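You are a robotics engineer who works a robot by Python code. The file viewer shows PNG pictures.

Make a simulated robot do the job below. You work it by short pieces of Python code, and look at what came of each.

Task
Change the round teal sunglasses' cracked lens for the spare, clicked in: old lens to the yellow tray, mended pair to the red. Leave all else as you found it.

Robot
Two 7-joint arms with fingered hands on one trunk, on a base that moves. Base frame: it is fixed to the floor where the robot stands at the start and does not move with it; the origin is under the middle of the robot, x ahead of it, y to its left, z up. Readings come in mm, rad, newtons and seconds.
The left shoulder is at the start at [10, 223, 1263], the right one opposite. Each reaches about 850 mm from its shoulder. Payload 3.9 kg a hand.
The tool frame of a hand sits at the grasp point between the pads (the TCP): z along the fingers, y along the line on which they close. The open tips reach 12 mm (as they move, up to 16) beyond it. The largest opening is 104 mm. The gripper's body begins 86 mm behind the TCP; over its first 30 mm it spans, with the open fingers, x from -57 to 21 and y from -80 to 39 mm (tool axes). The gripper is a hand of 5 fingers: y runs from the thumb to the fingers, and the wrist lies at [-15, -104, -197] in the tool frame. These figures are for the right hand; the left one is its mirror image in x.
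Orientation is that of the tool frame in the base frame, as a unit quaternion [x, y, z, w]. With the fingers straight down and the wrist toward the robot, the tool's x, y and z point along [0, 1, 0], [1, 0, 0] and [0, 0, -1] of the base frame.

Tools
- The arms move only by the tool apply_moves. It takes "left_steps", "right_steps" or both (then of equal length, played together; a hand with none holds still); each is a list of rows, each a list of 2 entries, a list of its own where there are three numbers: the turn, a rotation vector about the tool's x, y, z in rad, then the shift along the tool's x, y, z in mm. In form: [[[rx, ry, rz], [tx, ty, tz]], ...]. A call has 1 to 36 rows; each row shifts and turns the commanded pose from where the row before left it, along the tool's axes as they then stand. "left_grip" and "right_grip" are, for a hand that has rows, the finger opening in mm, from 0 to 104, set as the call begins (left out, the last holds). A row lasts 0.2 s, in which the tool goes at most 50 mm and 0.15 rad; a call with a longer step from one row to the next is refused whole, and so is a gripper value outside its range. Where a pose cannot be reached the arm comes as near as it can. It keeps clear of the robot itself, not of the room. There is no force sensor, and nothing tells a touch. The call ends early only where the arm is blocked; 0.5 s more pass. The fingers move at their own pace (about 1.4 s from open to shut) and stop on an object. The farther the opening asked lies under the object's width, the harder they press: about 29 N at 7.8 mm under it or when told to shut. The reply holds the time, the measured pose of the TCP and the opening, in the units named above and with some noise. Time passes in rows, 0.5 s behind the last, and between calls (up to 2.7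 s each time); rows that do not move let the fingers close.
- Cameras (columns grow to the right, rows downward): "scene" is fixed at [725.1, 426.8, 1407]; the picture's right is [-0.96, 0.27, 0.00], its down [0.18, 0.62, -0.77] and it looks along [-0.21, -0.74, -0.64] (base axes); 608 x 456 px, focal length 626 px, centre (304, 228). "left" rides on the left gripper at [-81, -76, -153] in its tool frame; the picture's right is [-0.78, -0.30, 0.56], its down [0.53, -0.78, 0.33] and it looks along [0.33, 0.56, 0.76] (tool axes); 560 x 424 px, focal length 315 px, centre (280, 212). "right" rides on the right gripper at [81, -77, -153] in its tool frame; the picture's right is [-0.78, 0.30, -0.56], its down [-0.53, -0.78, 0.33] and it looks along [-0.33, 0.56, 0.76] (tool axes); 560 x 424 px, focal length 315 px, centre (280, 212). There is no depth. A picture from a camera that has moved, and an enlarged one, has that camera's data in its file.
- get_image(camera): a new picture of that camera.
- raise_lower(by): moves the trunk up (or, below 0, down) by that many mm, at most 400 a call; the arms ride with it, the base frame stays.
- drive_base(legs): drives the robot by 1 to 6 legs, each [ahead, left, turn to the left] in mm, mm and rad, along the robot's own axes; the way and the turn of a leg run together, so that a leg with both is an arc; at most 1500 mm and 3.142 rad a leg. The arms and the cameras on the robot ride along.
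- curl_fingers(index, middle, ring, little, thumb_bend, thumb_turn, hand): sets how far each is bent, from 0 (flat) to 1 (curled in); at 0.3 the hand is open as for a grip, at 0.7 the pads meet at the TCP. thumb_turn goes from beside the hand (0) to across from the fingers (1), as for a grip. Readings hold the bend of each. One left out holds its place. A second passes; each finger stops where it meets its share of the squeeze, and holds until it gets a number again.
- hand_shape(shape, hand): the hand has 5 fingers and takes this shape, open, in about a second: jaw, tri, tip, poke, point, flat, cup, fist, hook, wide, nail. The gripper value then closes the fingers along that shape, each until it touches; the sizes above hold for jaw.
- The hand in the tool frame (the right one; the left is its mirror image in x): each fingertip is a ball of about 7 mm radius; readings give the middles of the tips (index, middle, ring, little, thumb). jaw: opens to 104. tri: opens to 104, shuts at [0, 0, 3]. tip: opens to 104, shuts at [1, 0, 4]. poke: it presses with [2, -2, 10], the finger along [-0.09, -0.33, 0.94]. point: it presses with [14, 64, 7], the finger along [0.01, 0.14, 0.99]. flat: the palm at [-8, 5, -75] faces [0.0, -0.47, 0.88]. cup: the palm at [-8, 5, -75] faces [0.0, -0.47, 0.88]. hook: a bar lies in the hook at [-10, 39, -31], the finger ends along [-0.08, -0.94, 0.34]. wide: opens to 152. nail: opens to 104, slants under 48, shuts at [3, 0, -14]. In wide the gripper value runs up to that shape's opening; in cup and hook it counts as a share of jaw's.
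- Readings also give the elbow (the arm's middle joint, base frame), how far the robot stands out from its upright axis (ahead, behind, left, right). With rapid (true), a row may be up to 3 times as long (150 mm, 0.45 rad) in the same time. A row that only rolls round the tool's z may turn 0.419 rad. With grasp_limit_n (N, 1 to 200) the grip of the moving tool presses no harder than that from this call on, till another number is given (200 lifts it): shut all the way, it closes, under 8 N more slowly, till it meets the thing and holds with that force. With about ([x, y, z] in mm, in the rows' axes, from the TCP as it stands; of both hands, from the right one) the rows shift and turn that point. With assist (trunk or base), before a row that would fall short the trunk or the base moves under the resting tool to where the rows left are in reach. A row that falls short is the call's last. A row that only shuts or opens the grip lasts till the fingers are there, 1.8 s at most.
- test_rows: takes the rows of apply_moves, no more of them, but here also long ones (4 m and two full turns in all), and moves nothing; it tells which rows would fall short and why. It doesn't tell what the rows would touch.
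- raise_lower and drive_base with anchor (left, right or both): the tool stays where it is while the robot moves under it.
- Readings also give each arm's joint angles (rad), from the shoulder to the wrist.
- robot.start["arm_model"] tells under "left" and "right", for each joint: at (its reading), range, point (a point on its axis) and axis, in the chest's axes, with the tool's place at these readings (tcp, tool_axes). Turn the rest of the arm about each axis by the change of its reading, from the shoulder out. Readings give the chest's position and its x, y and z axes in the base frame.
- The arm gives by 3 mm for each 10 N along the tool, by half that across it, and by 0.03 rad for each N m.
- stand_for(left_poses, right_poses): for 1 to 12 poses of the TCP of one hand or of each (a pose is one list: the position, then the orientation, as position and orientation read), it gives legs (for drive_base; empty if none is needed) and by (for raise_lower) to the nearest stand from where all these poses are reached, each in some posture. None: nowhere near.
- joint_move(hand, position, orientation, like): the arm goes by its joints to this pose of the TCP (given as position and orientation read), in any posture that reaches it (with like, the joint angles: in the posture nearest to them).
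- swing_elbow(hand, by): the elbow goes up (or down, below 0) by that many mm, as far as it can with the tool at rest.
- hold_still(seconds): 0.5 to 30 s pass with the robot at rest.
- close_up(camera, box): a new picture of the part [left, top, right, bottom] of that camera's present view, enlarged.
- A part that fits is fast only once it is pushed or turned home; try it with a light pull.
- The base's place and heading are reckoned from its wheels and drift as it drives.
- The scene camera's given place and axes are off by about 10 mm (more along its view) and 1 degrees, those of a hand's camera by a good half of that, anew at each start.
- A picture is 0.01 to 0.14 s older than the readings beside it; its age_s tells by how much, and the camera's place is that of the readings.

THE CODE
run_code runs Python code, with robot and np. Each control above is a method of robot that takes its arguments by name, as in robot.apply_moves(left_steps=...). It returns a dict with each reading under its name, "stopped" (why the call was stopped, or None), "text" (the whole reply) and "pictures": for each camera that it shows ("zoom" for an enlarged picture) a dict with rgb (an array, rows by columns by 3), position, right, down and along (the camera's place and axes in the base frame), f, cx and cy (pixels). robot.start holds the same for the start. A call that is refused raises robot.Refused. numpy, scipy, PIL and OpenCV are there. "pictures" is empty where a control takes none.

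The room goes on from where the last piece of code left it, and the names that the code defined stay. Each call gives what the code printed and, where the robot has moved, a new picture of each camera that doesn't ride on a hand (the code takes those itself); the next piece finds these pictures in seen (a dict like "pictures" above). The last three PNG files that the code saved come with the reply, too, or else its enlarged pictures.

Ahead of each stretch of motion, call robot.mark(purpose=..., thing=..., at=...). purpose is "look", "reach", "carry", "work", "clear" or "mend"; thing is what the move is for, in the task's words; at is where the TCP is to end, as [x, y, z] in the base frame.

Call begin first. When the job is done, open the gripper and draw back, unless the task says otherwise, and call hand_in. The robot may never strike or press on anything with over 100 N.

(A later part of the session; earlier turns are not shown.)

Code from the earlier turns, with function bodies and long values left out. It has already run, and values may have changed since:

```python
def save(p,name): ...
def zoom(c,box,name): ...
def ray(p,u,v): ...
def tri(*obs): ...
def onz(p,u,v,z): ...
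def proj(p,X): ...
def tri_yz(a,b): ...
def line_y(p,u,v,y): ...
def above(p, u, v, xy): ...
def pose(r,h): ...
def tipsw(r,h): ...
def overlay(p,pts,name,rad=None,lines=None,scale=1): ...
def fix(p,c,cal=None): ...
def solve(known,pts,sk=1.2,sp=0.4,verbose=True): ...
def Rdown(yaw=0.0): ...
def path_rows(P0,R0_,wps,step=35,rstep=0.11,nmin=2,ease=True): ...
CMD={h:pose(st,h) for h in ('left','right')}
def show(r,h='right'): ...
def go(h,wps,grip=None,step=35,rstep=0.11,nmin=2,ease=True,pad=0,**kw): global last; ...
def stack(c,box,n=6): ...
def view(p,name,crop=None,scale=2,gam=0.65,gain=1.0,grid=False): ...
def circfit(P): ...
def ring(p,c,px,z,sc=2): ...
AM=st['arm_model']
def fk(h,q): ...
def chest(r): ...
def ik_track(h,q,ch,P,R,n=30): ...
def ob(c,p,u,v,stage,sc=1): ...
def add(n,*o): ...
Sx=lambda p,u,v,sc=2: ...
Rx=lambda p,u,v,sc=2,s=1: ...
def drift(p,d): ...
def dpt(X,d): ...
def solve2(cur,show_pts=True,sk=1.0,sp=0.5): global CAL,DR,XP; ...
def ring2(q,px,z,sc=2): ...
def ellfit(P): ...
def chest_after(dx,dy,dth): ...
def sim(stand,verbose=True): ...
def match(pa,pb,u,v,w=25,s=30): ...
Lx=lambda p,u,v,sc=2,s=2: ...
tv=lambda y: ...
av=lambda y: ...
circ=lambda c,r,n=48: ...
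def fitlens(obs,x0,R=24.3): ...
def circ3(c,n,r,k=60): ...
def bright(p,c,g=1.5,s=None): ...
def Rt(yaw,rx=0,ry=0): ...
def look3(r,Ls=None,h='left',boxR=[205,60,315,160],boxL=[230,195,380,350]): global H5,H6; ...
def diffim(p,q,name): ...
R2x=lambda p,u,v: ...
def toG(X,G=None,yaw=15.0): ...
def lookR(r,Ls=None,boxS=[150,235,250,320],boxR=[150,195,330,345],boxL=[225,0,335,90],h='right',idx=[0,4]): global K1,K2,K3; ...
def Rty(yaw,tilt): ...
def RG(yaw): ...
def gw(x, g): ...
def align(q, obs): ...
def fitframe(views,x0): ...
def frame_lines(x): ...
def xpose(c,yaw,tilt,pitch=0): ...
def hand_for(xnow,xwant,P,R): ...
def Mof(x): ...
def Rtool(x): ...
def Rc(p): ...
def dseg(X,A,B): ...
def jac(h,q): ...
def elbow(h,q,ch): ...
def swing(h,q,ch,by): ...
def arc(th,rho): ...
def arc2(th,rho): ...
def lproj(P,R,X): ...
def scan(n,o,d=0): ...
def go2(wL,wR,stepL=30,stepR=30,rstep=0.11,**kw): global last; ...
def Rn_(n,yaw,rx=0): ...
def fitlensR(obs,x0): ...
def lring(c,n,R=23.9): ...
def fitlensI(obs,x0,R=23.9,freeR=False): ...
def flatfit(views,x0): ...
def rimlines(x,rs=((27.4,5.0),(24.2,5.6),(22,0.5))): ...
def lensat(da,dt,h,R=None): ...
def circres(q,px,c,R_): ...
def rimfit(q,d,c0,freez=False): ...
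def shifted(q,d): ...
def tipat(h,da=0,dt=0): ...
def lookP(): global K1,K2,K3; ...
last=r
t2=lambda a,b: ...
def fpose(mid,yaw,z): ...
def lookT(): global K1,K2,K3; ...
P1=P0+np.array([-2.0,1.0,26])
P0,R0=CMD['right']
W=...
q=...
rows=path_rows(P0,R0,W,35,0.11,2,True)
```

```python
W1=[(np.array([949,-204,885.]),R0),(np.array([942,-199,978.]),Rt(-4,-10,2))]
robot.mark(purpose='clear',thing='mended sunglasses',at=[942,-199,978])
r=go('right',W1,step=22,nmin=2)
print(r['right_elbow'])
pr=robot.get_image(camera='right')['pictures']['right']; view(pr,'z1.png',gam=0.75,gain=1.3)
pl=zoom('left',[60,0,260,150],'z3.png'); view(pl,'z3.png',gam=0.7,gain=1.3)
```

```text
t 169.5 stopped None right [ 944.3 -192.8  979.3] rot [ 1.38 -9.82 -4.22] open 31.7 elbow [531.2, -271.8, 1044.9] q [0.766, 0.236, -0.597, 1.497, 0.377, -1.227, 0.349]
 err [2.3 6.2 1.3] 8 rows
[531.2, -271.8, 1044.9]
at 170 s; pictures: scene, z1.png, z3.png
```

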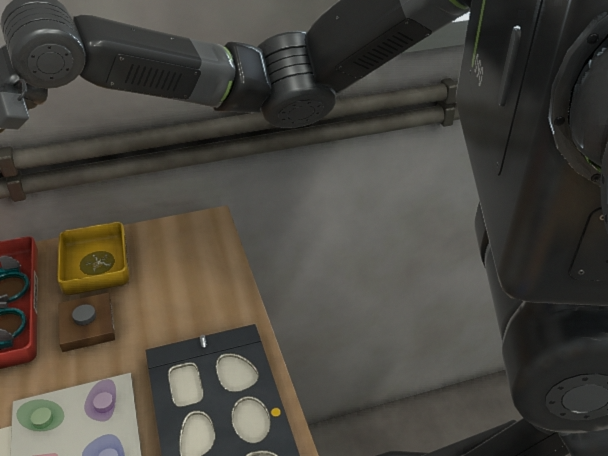

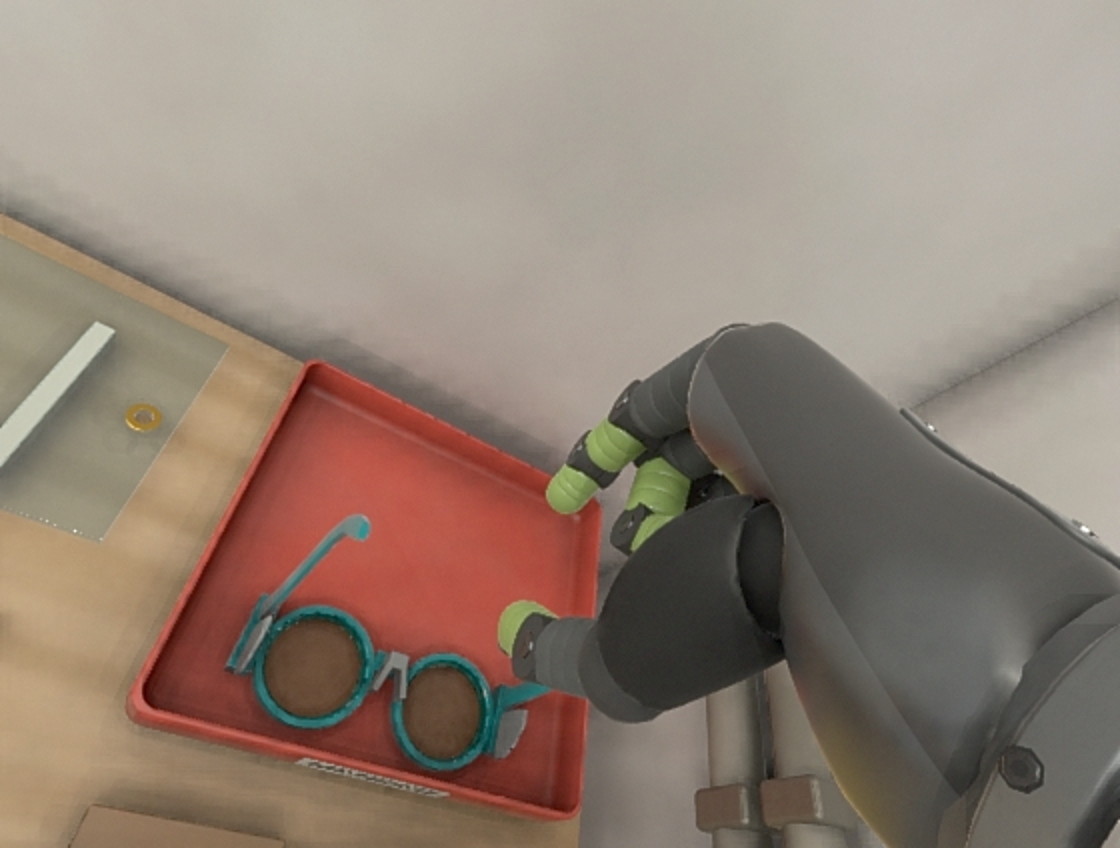

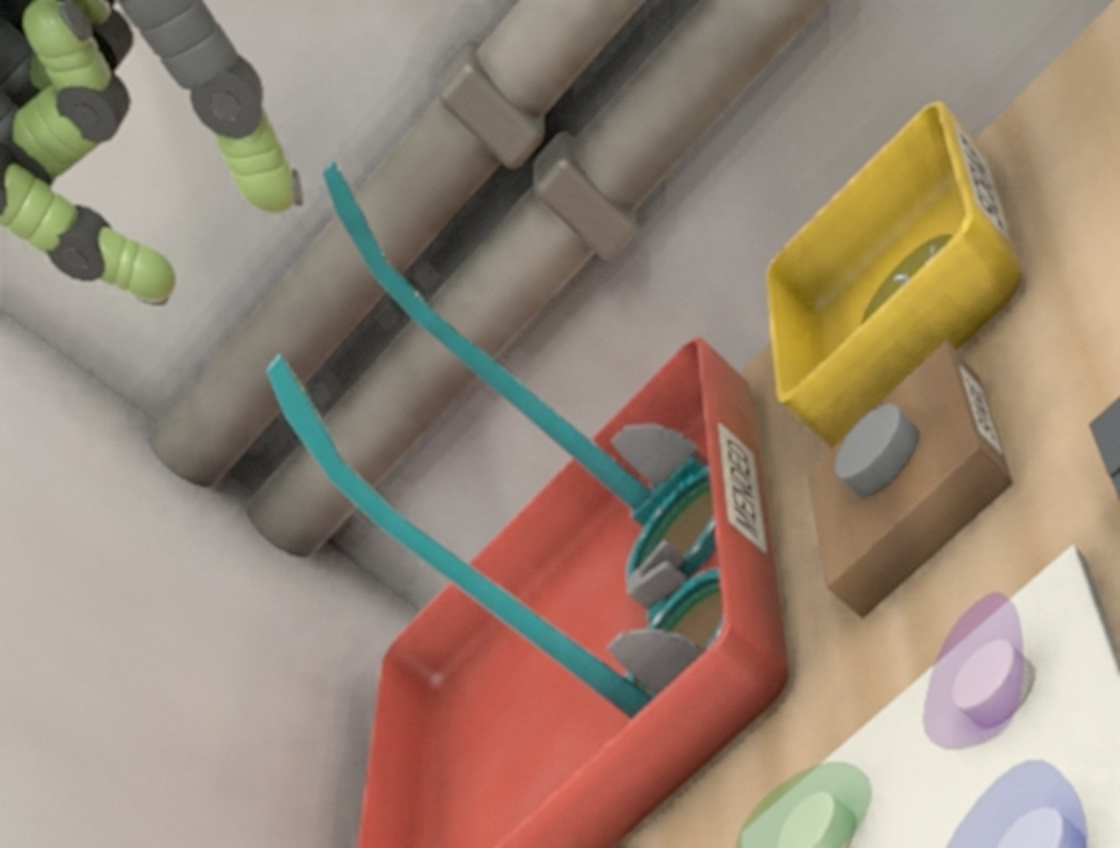

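```python
a=zoom('right',[110,290,205,370],'z1.png'); view(a,'z1.png',gam=0.7,gain=1.4)
b=zoom('right',[180,315,275,395],'z2.png'); view(b,'z2.png',gam=0.7,gain=1.4)
c=zoom('scene',[0,255,90,350],'z3.png'); view(c,'z3.png',gam=0.7,gain=1.5)
```

```text
at 170 s; pictures: z1.png, z2.png, z3.png
```

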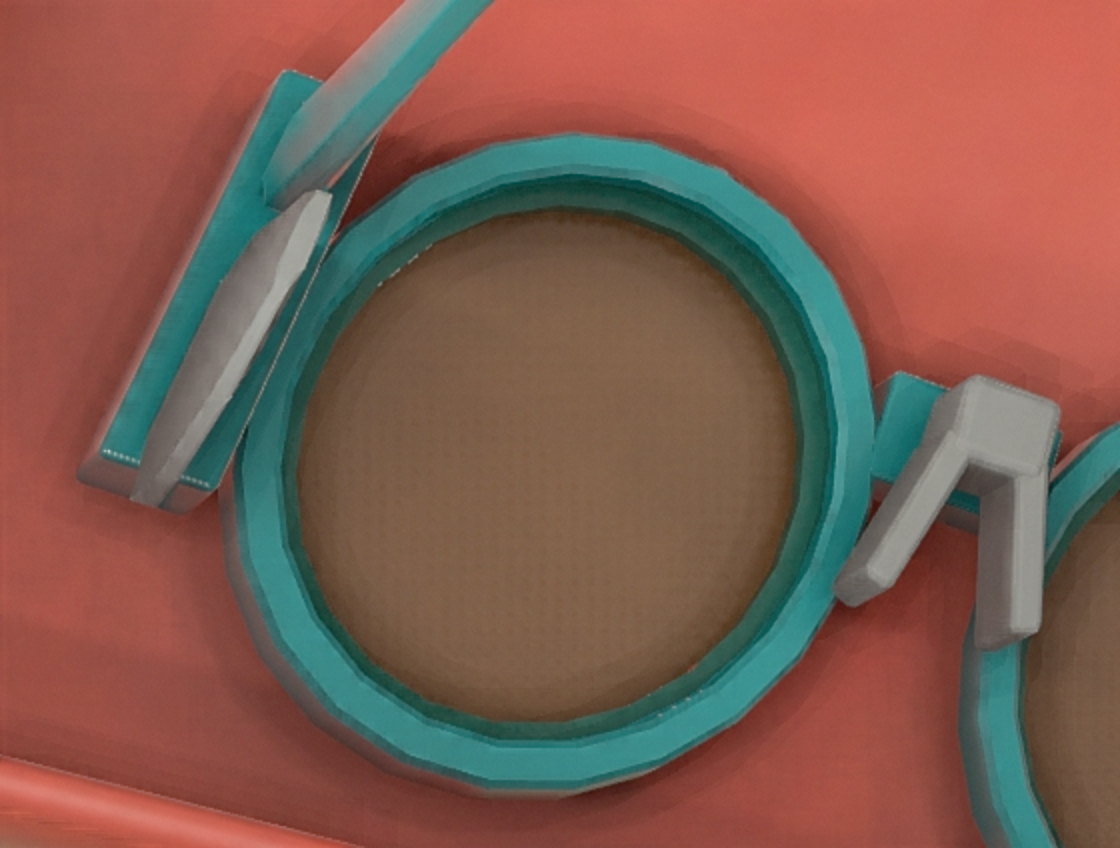

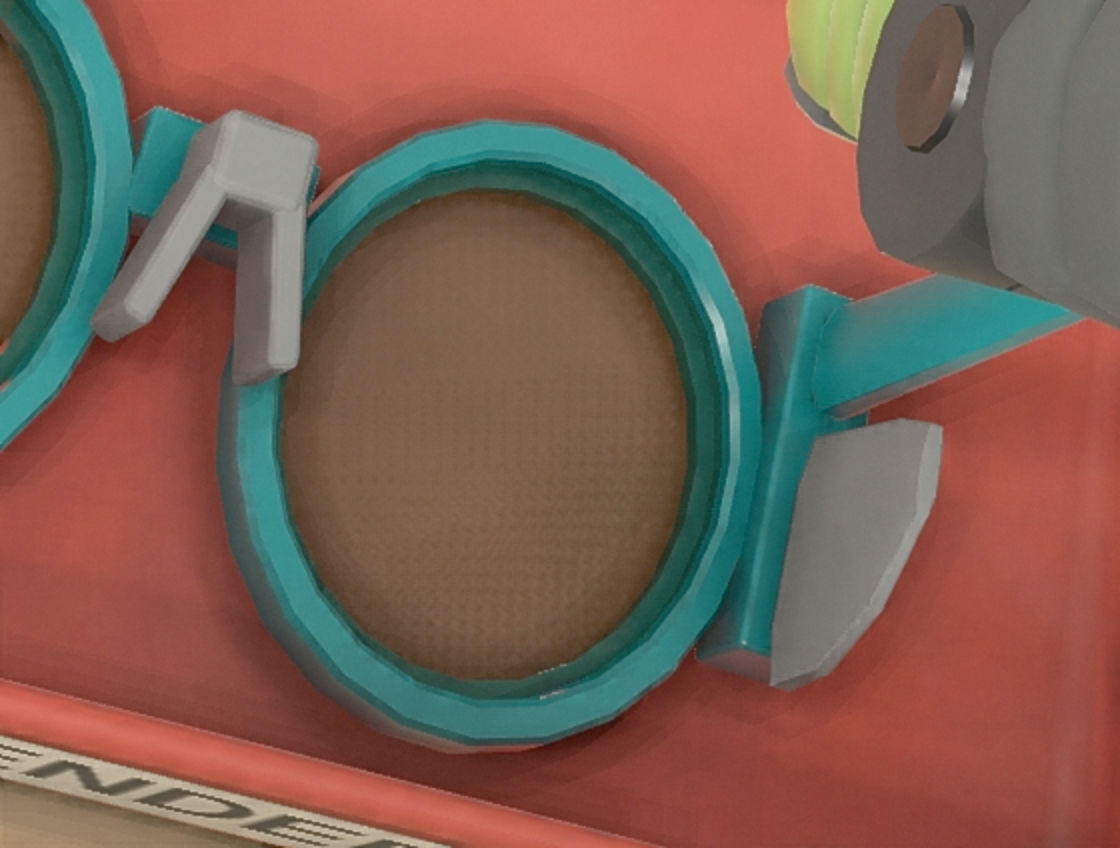

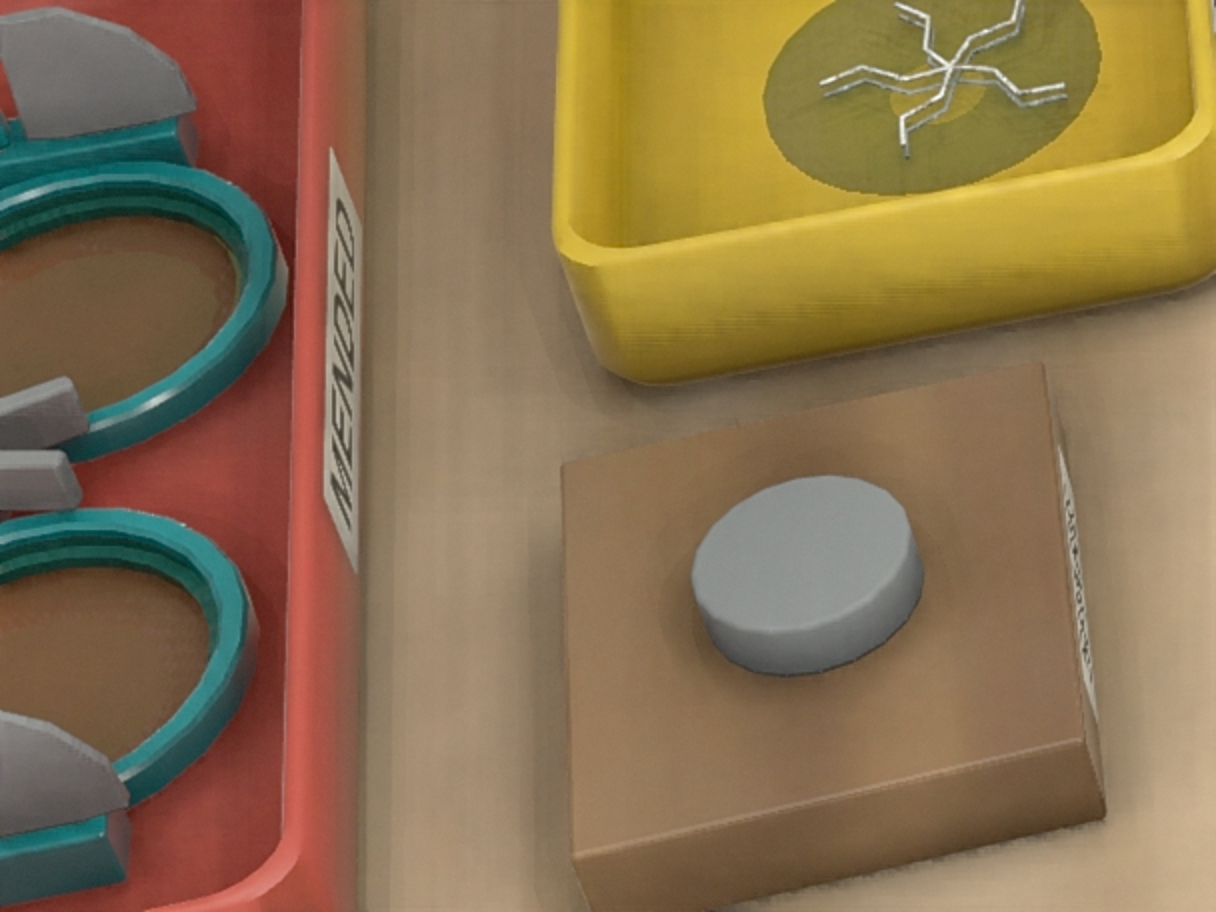

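```python
W2=[(np.array([890,-165,1000.]),Rt(0,-15,0)),(np.array([825,-100,1000.]),Rt(4,-19,0))]
q=last['right_joint angles']; ok=True
for P,R in W2:
    q,e,el,wr=ik_track('right',q,chest(last),P,R,20)
    print(P,q.round(2),round(e,1),el.round(),wr.round()); ok&=(el[1]>-290 and e<2)
if ok:
    robot.mark(purpose='clear',thing='mended sunglasses',at=[825,-100,1000])
    r=go('right',W2,grip=90,step=30,nmin=2)
    pr=robot.get_image(camera='right')['pictures']['right']; view(pr,'z1.png',gam=0.75,gain=1.3)
    ps=robot.get_image(camera='scene')['pictures']['scene']; view(ps,'z2.png',gam=0.75,gain=1.3)
    pl=robot.get_image(camera='left')['pictures']['left']; view(pl,'z3.png',gam=0.75,gain=1.3)
```

```text
[ 890. -165. 1000.] [ 0.63  0.32 -0.61  1.83  0.33 -1.28  0.39] 0.0 [ 492. -283. 1019.] [ 738. -180. 1163.]
[ 825. -100. 1000.] [ 0.47  0.33 -0.68  2.11  0.19 -1.33  0.47] 0.0 [ 452. -269.  990.] [ 663. -126. 1152.]
t 171.8 stopped None right [ 824.9  -98.3 1001. ] rot [  0.49 -19.21   4.07] open 93.9 elbow [447.8, -272.2, 990.8] q [0.475, 0.326, -0.696, 2.11, 0.183, -1.321, 0.482]
 err [-0.1  1.7  1. ] 7 rows
at 172 s; pictures: scene, z1.png, z2.png, z3.png
```

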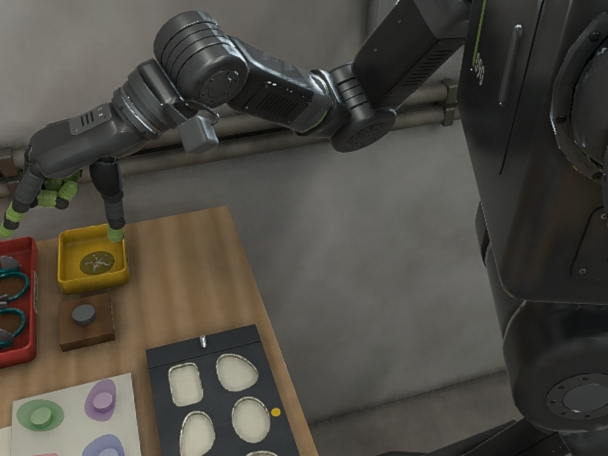

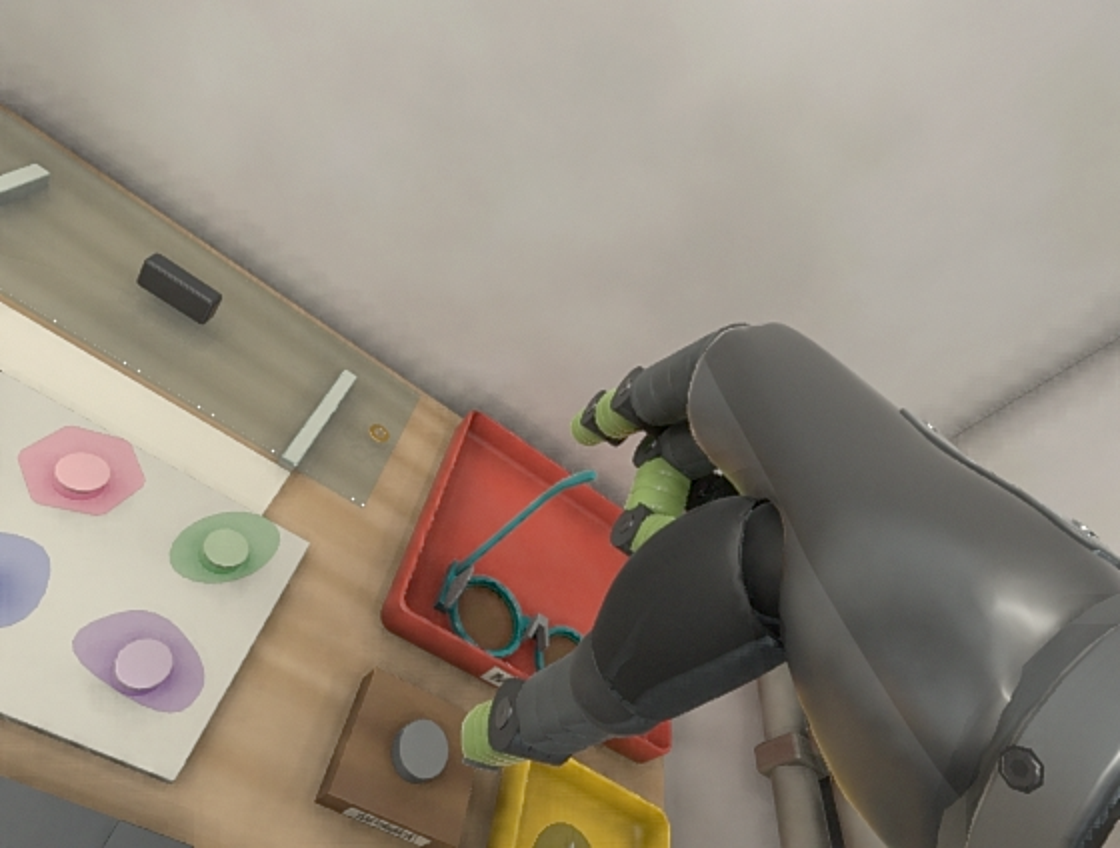

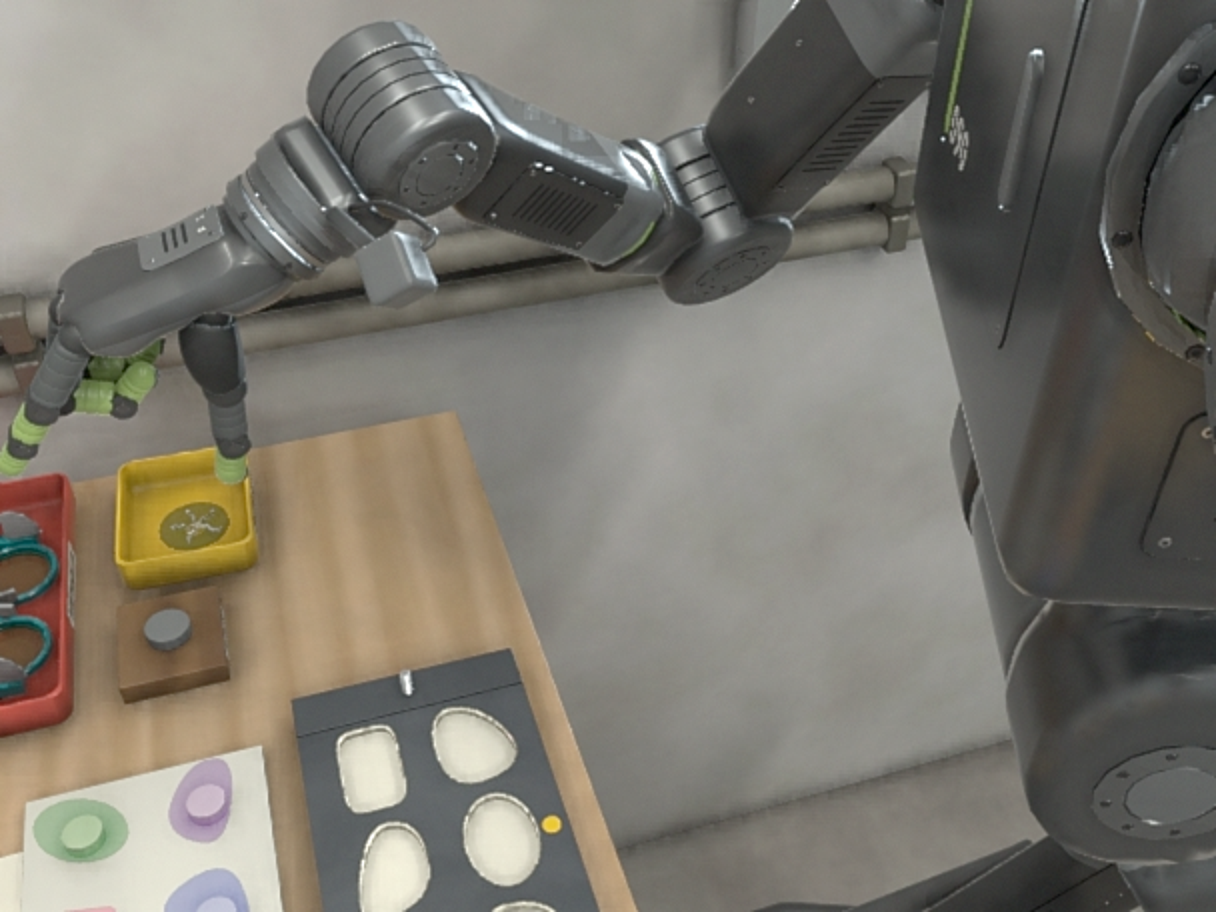

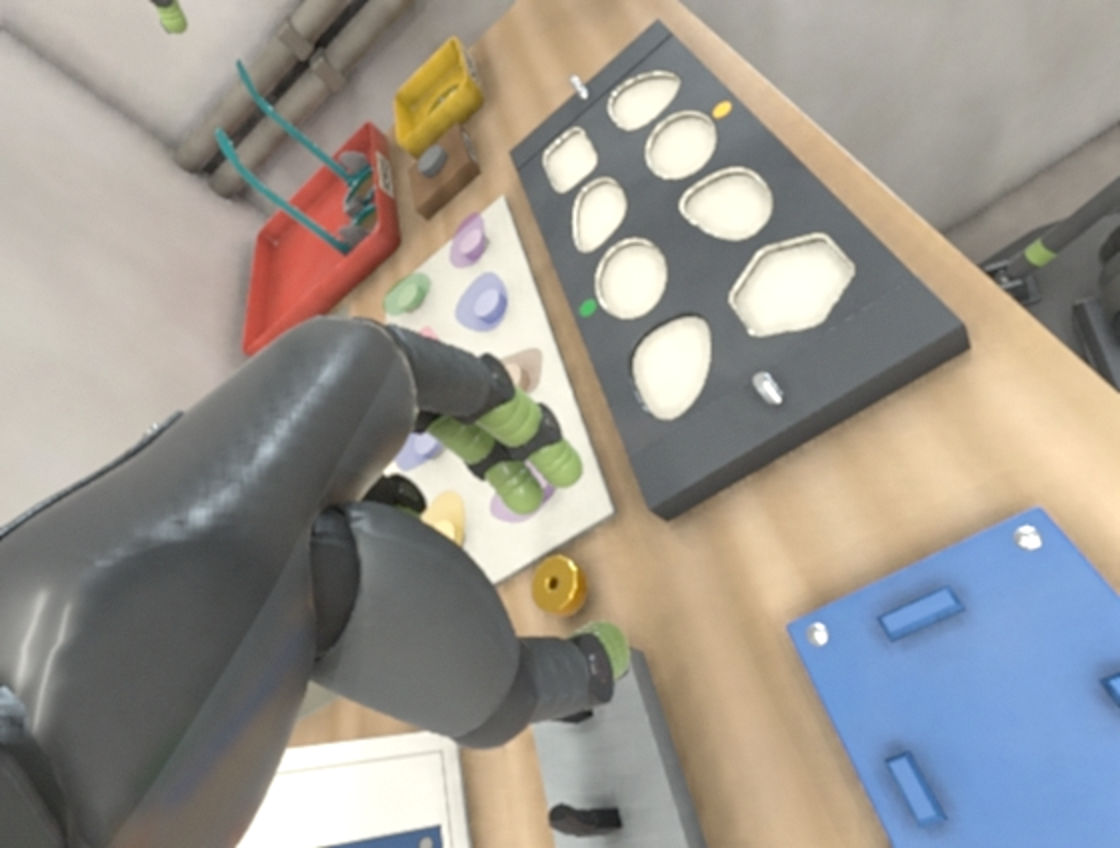

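```python
s0=robot.start['pictures']['scene']['rgb']; s1=ps['rgb']
both=np.concatenate([s0[190:456,0:340],s1[190:456,0:340]],1)
view({'rgb':both},'z1.png',gam=0.75,gain=1.3)
print(list(robot.start['pictures'].keys()))
view(robot.start['pictures']['left'],'z2.png',gam=0.75,gain=1.3)
view(robot.start['pictures']['right'],'z3.png',gam=0.75,gain=1.3)
```

```text
['scene', 'right', 'left']
at 172 s; pictures: z1.png, z2.png, z3.png
```

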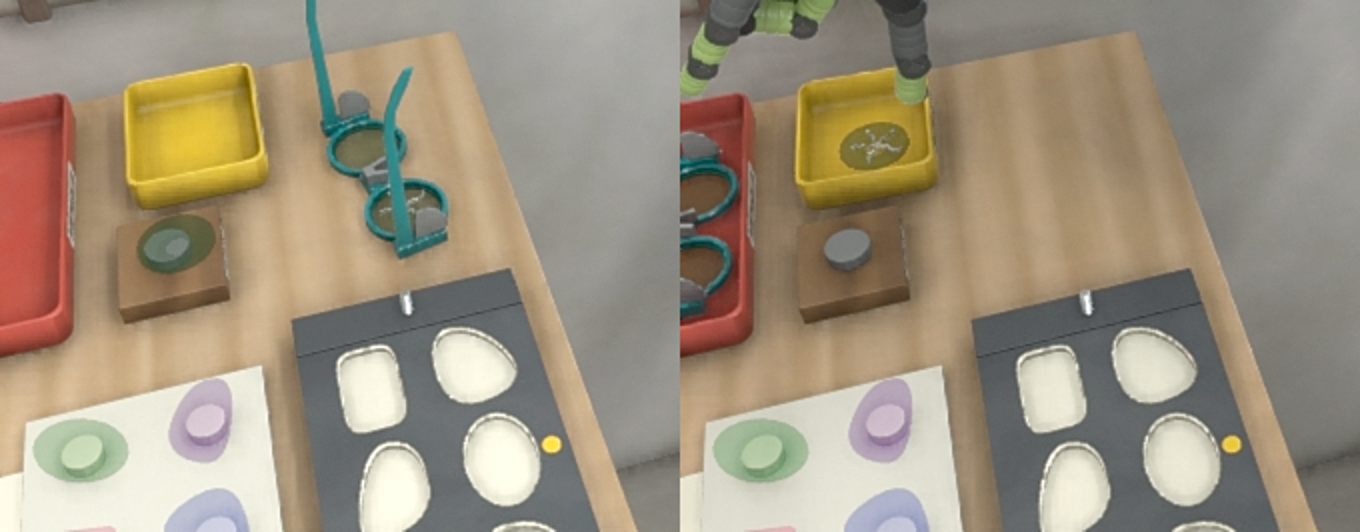

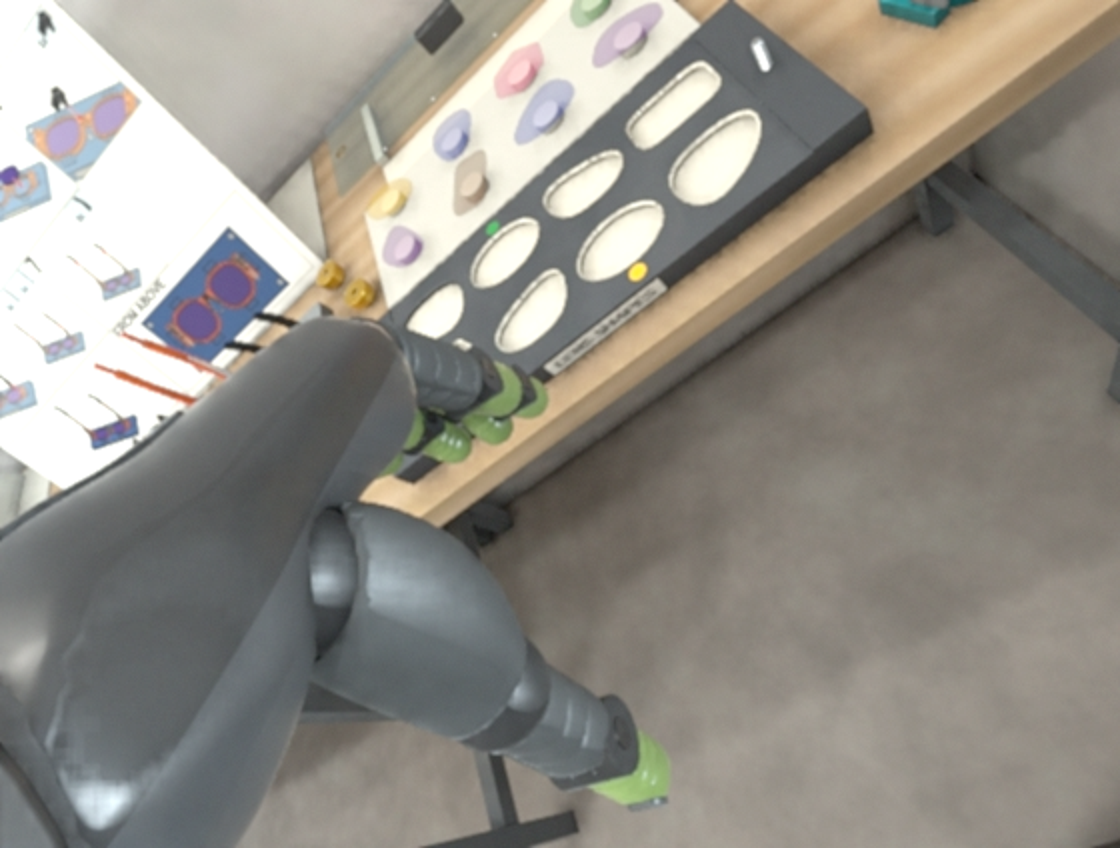

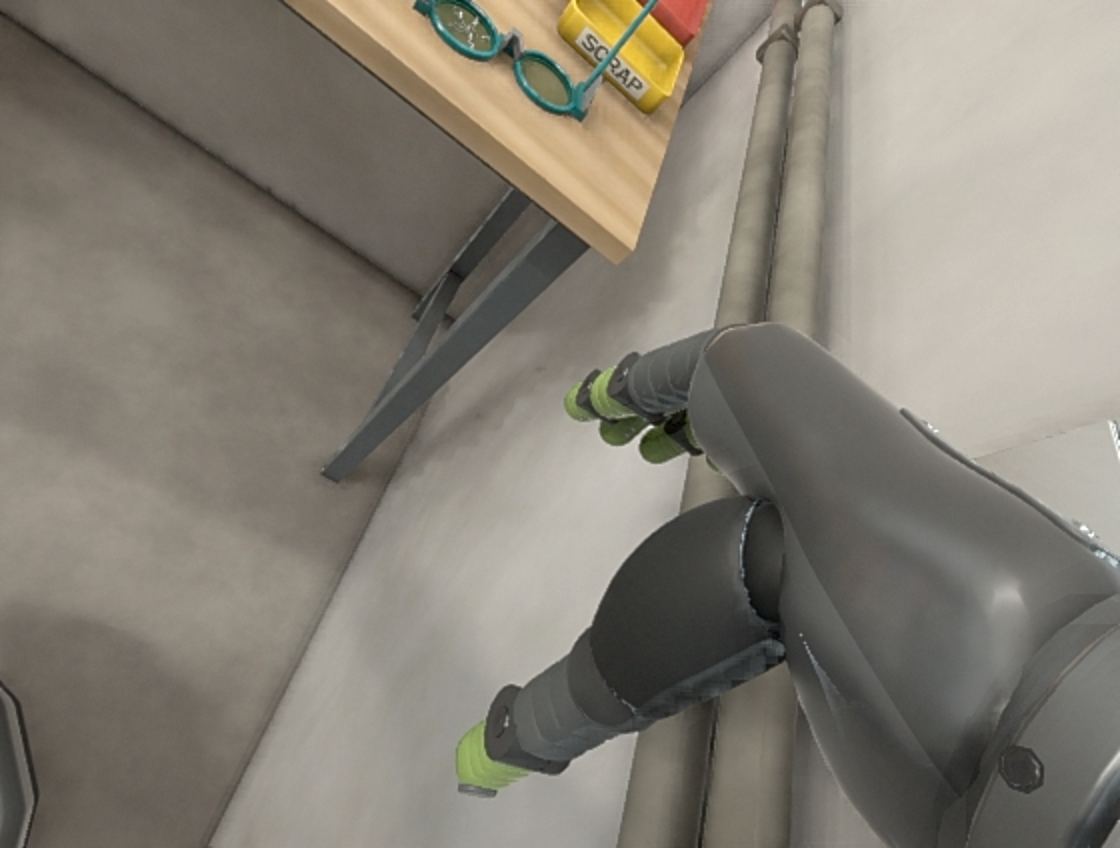

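Request:
hand_in()

```text
Handed in.
```

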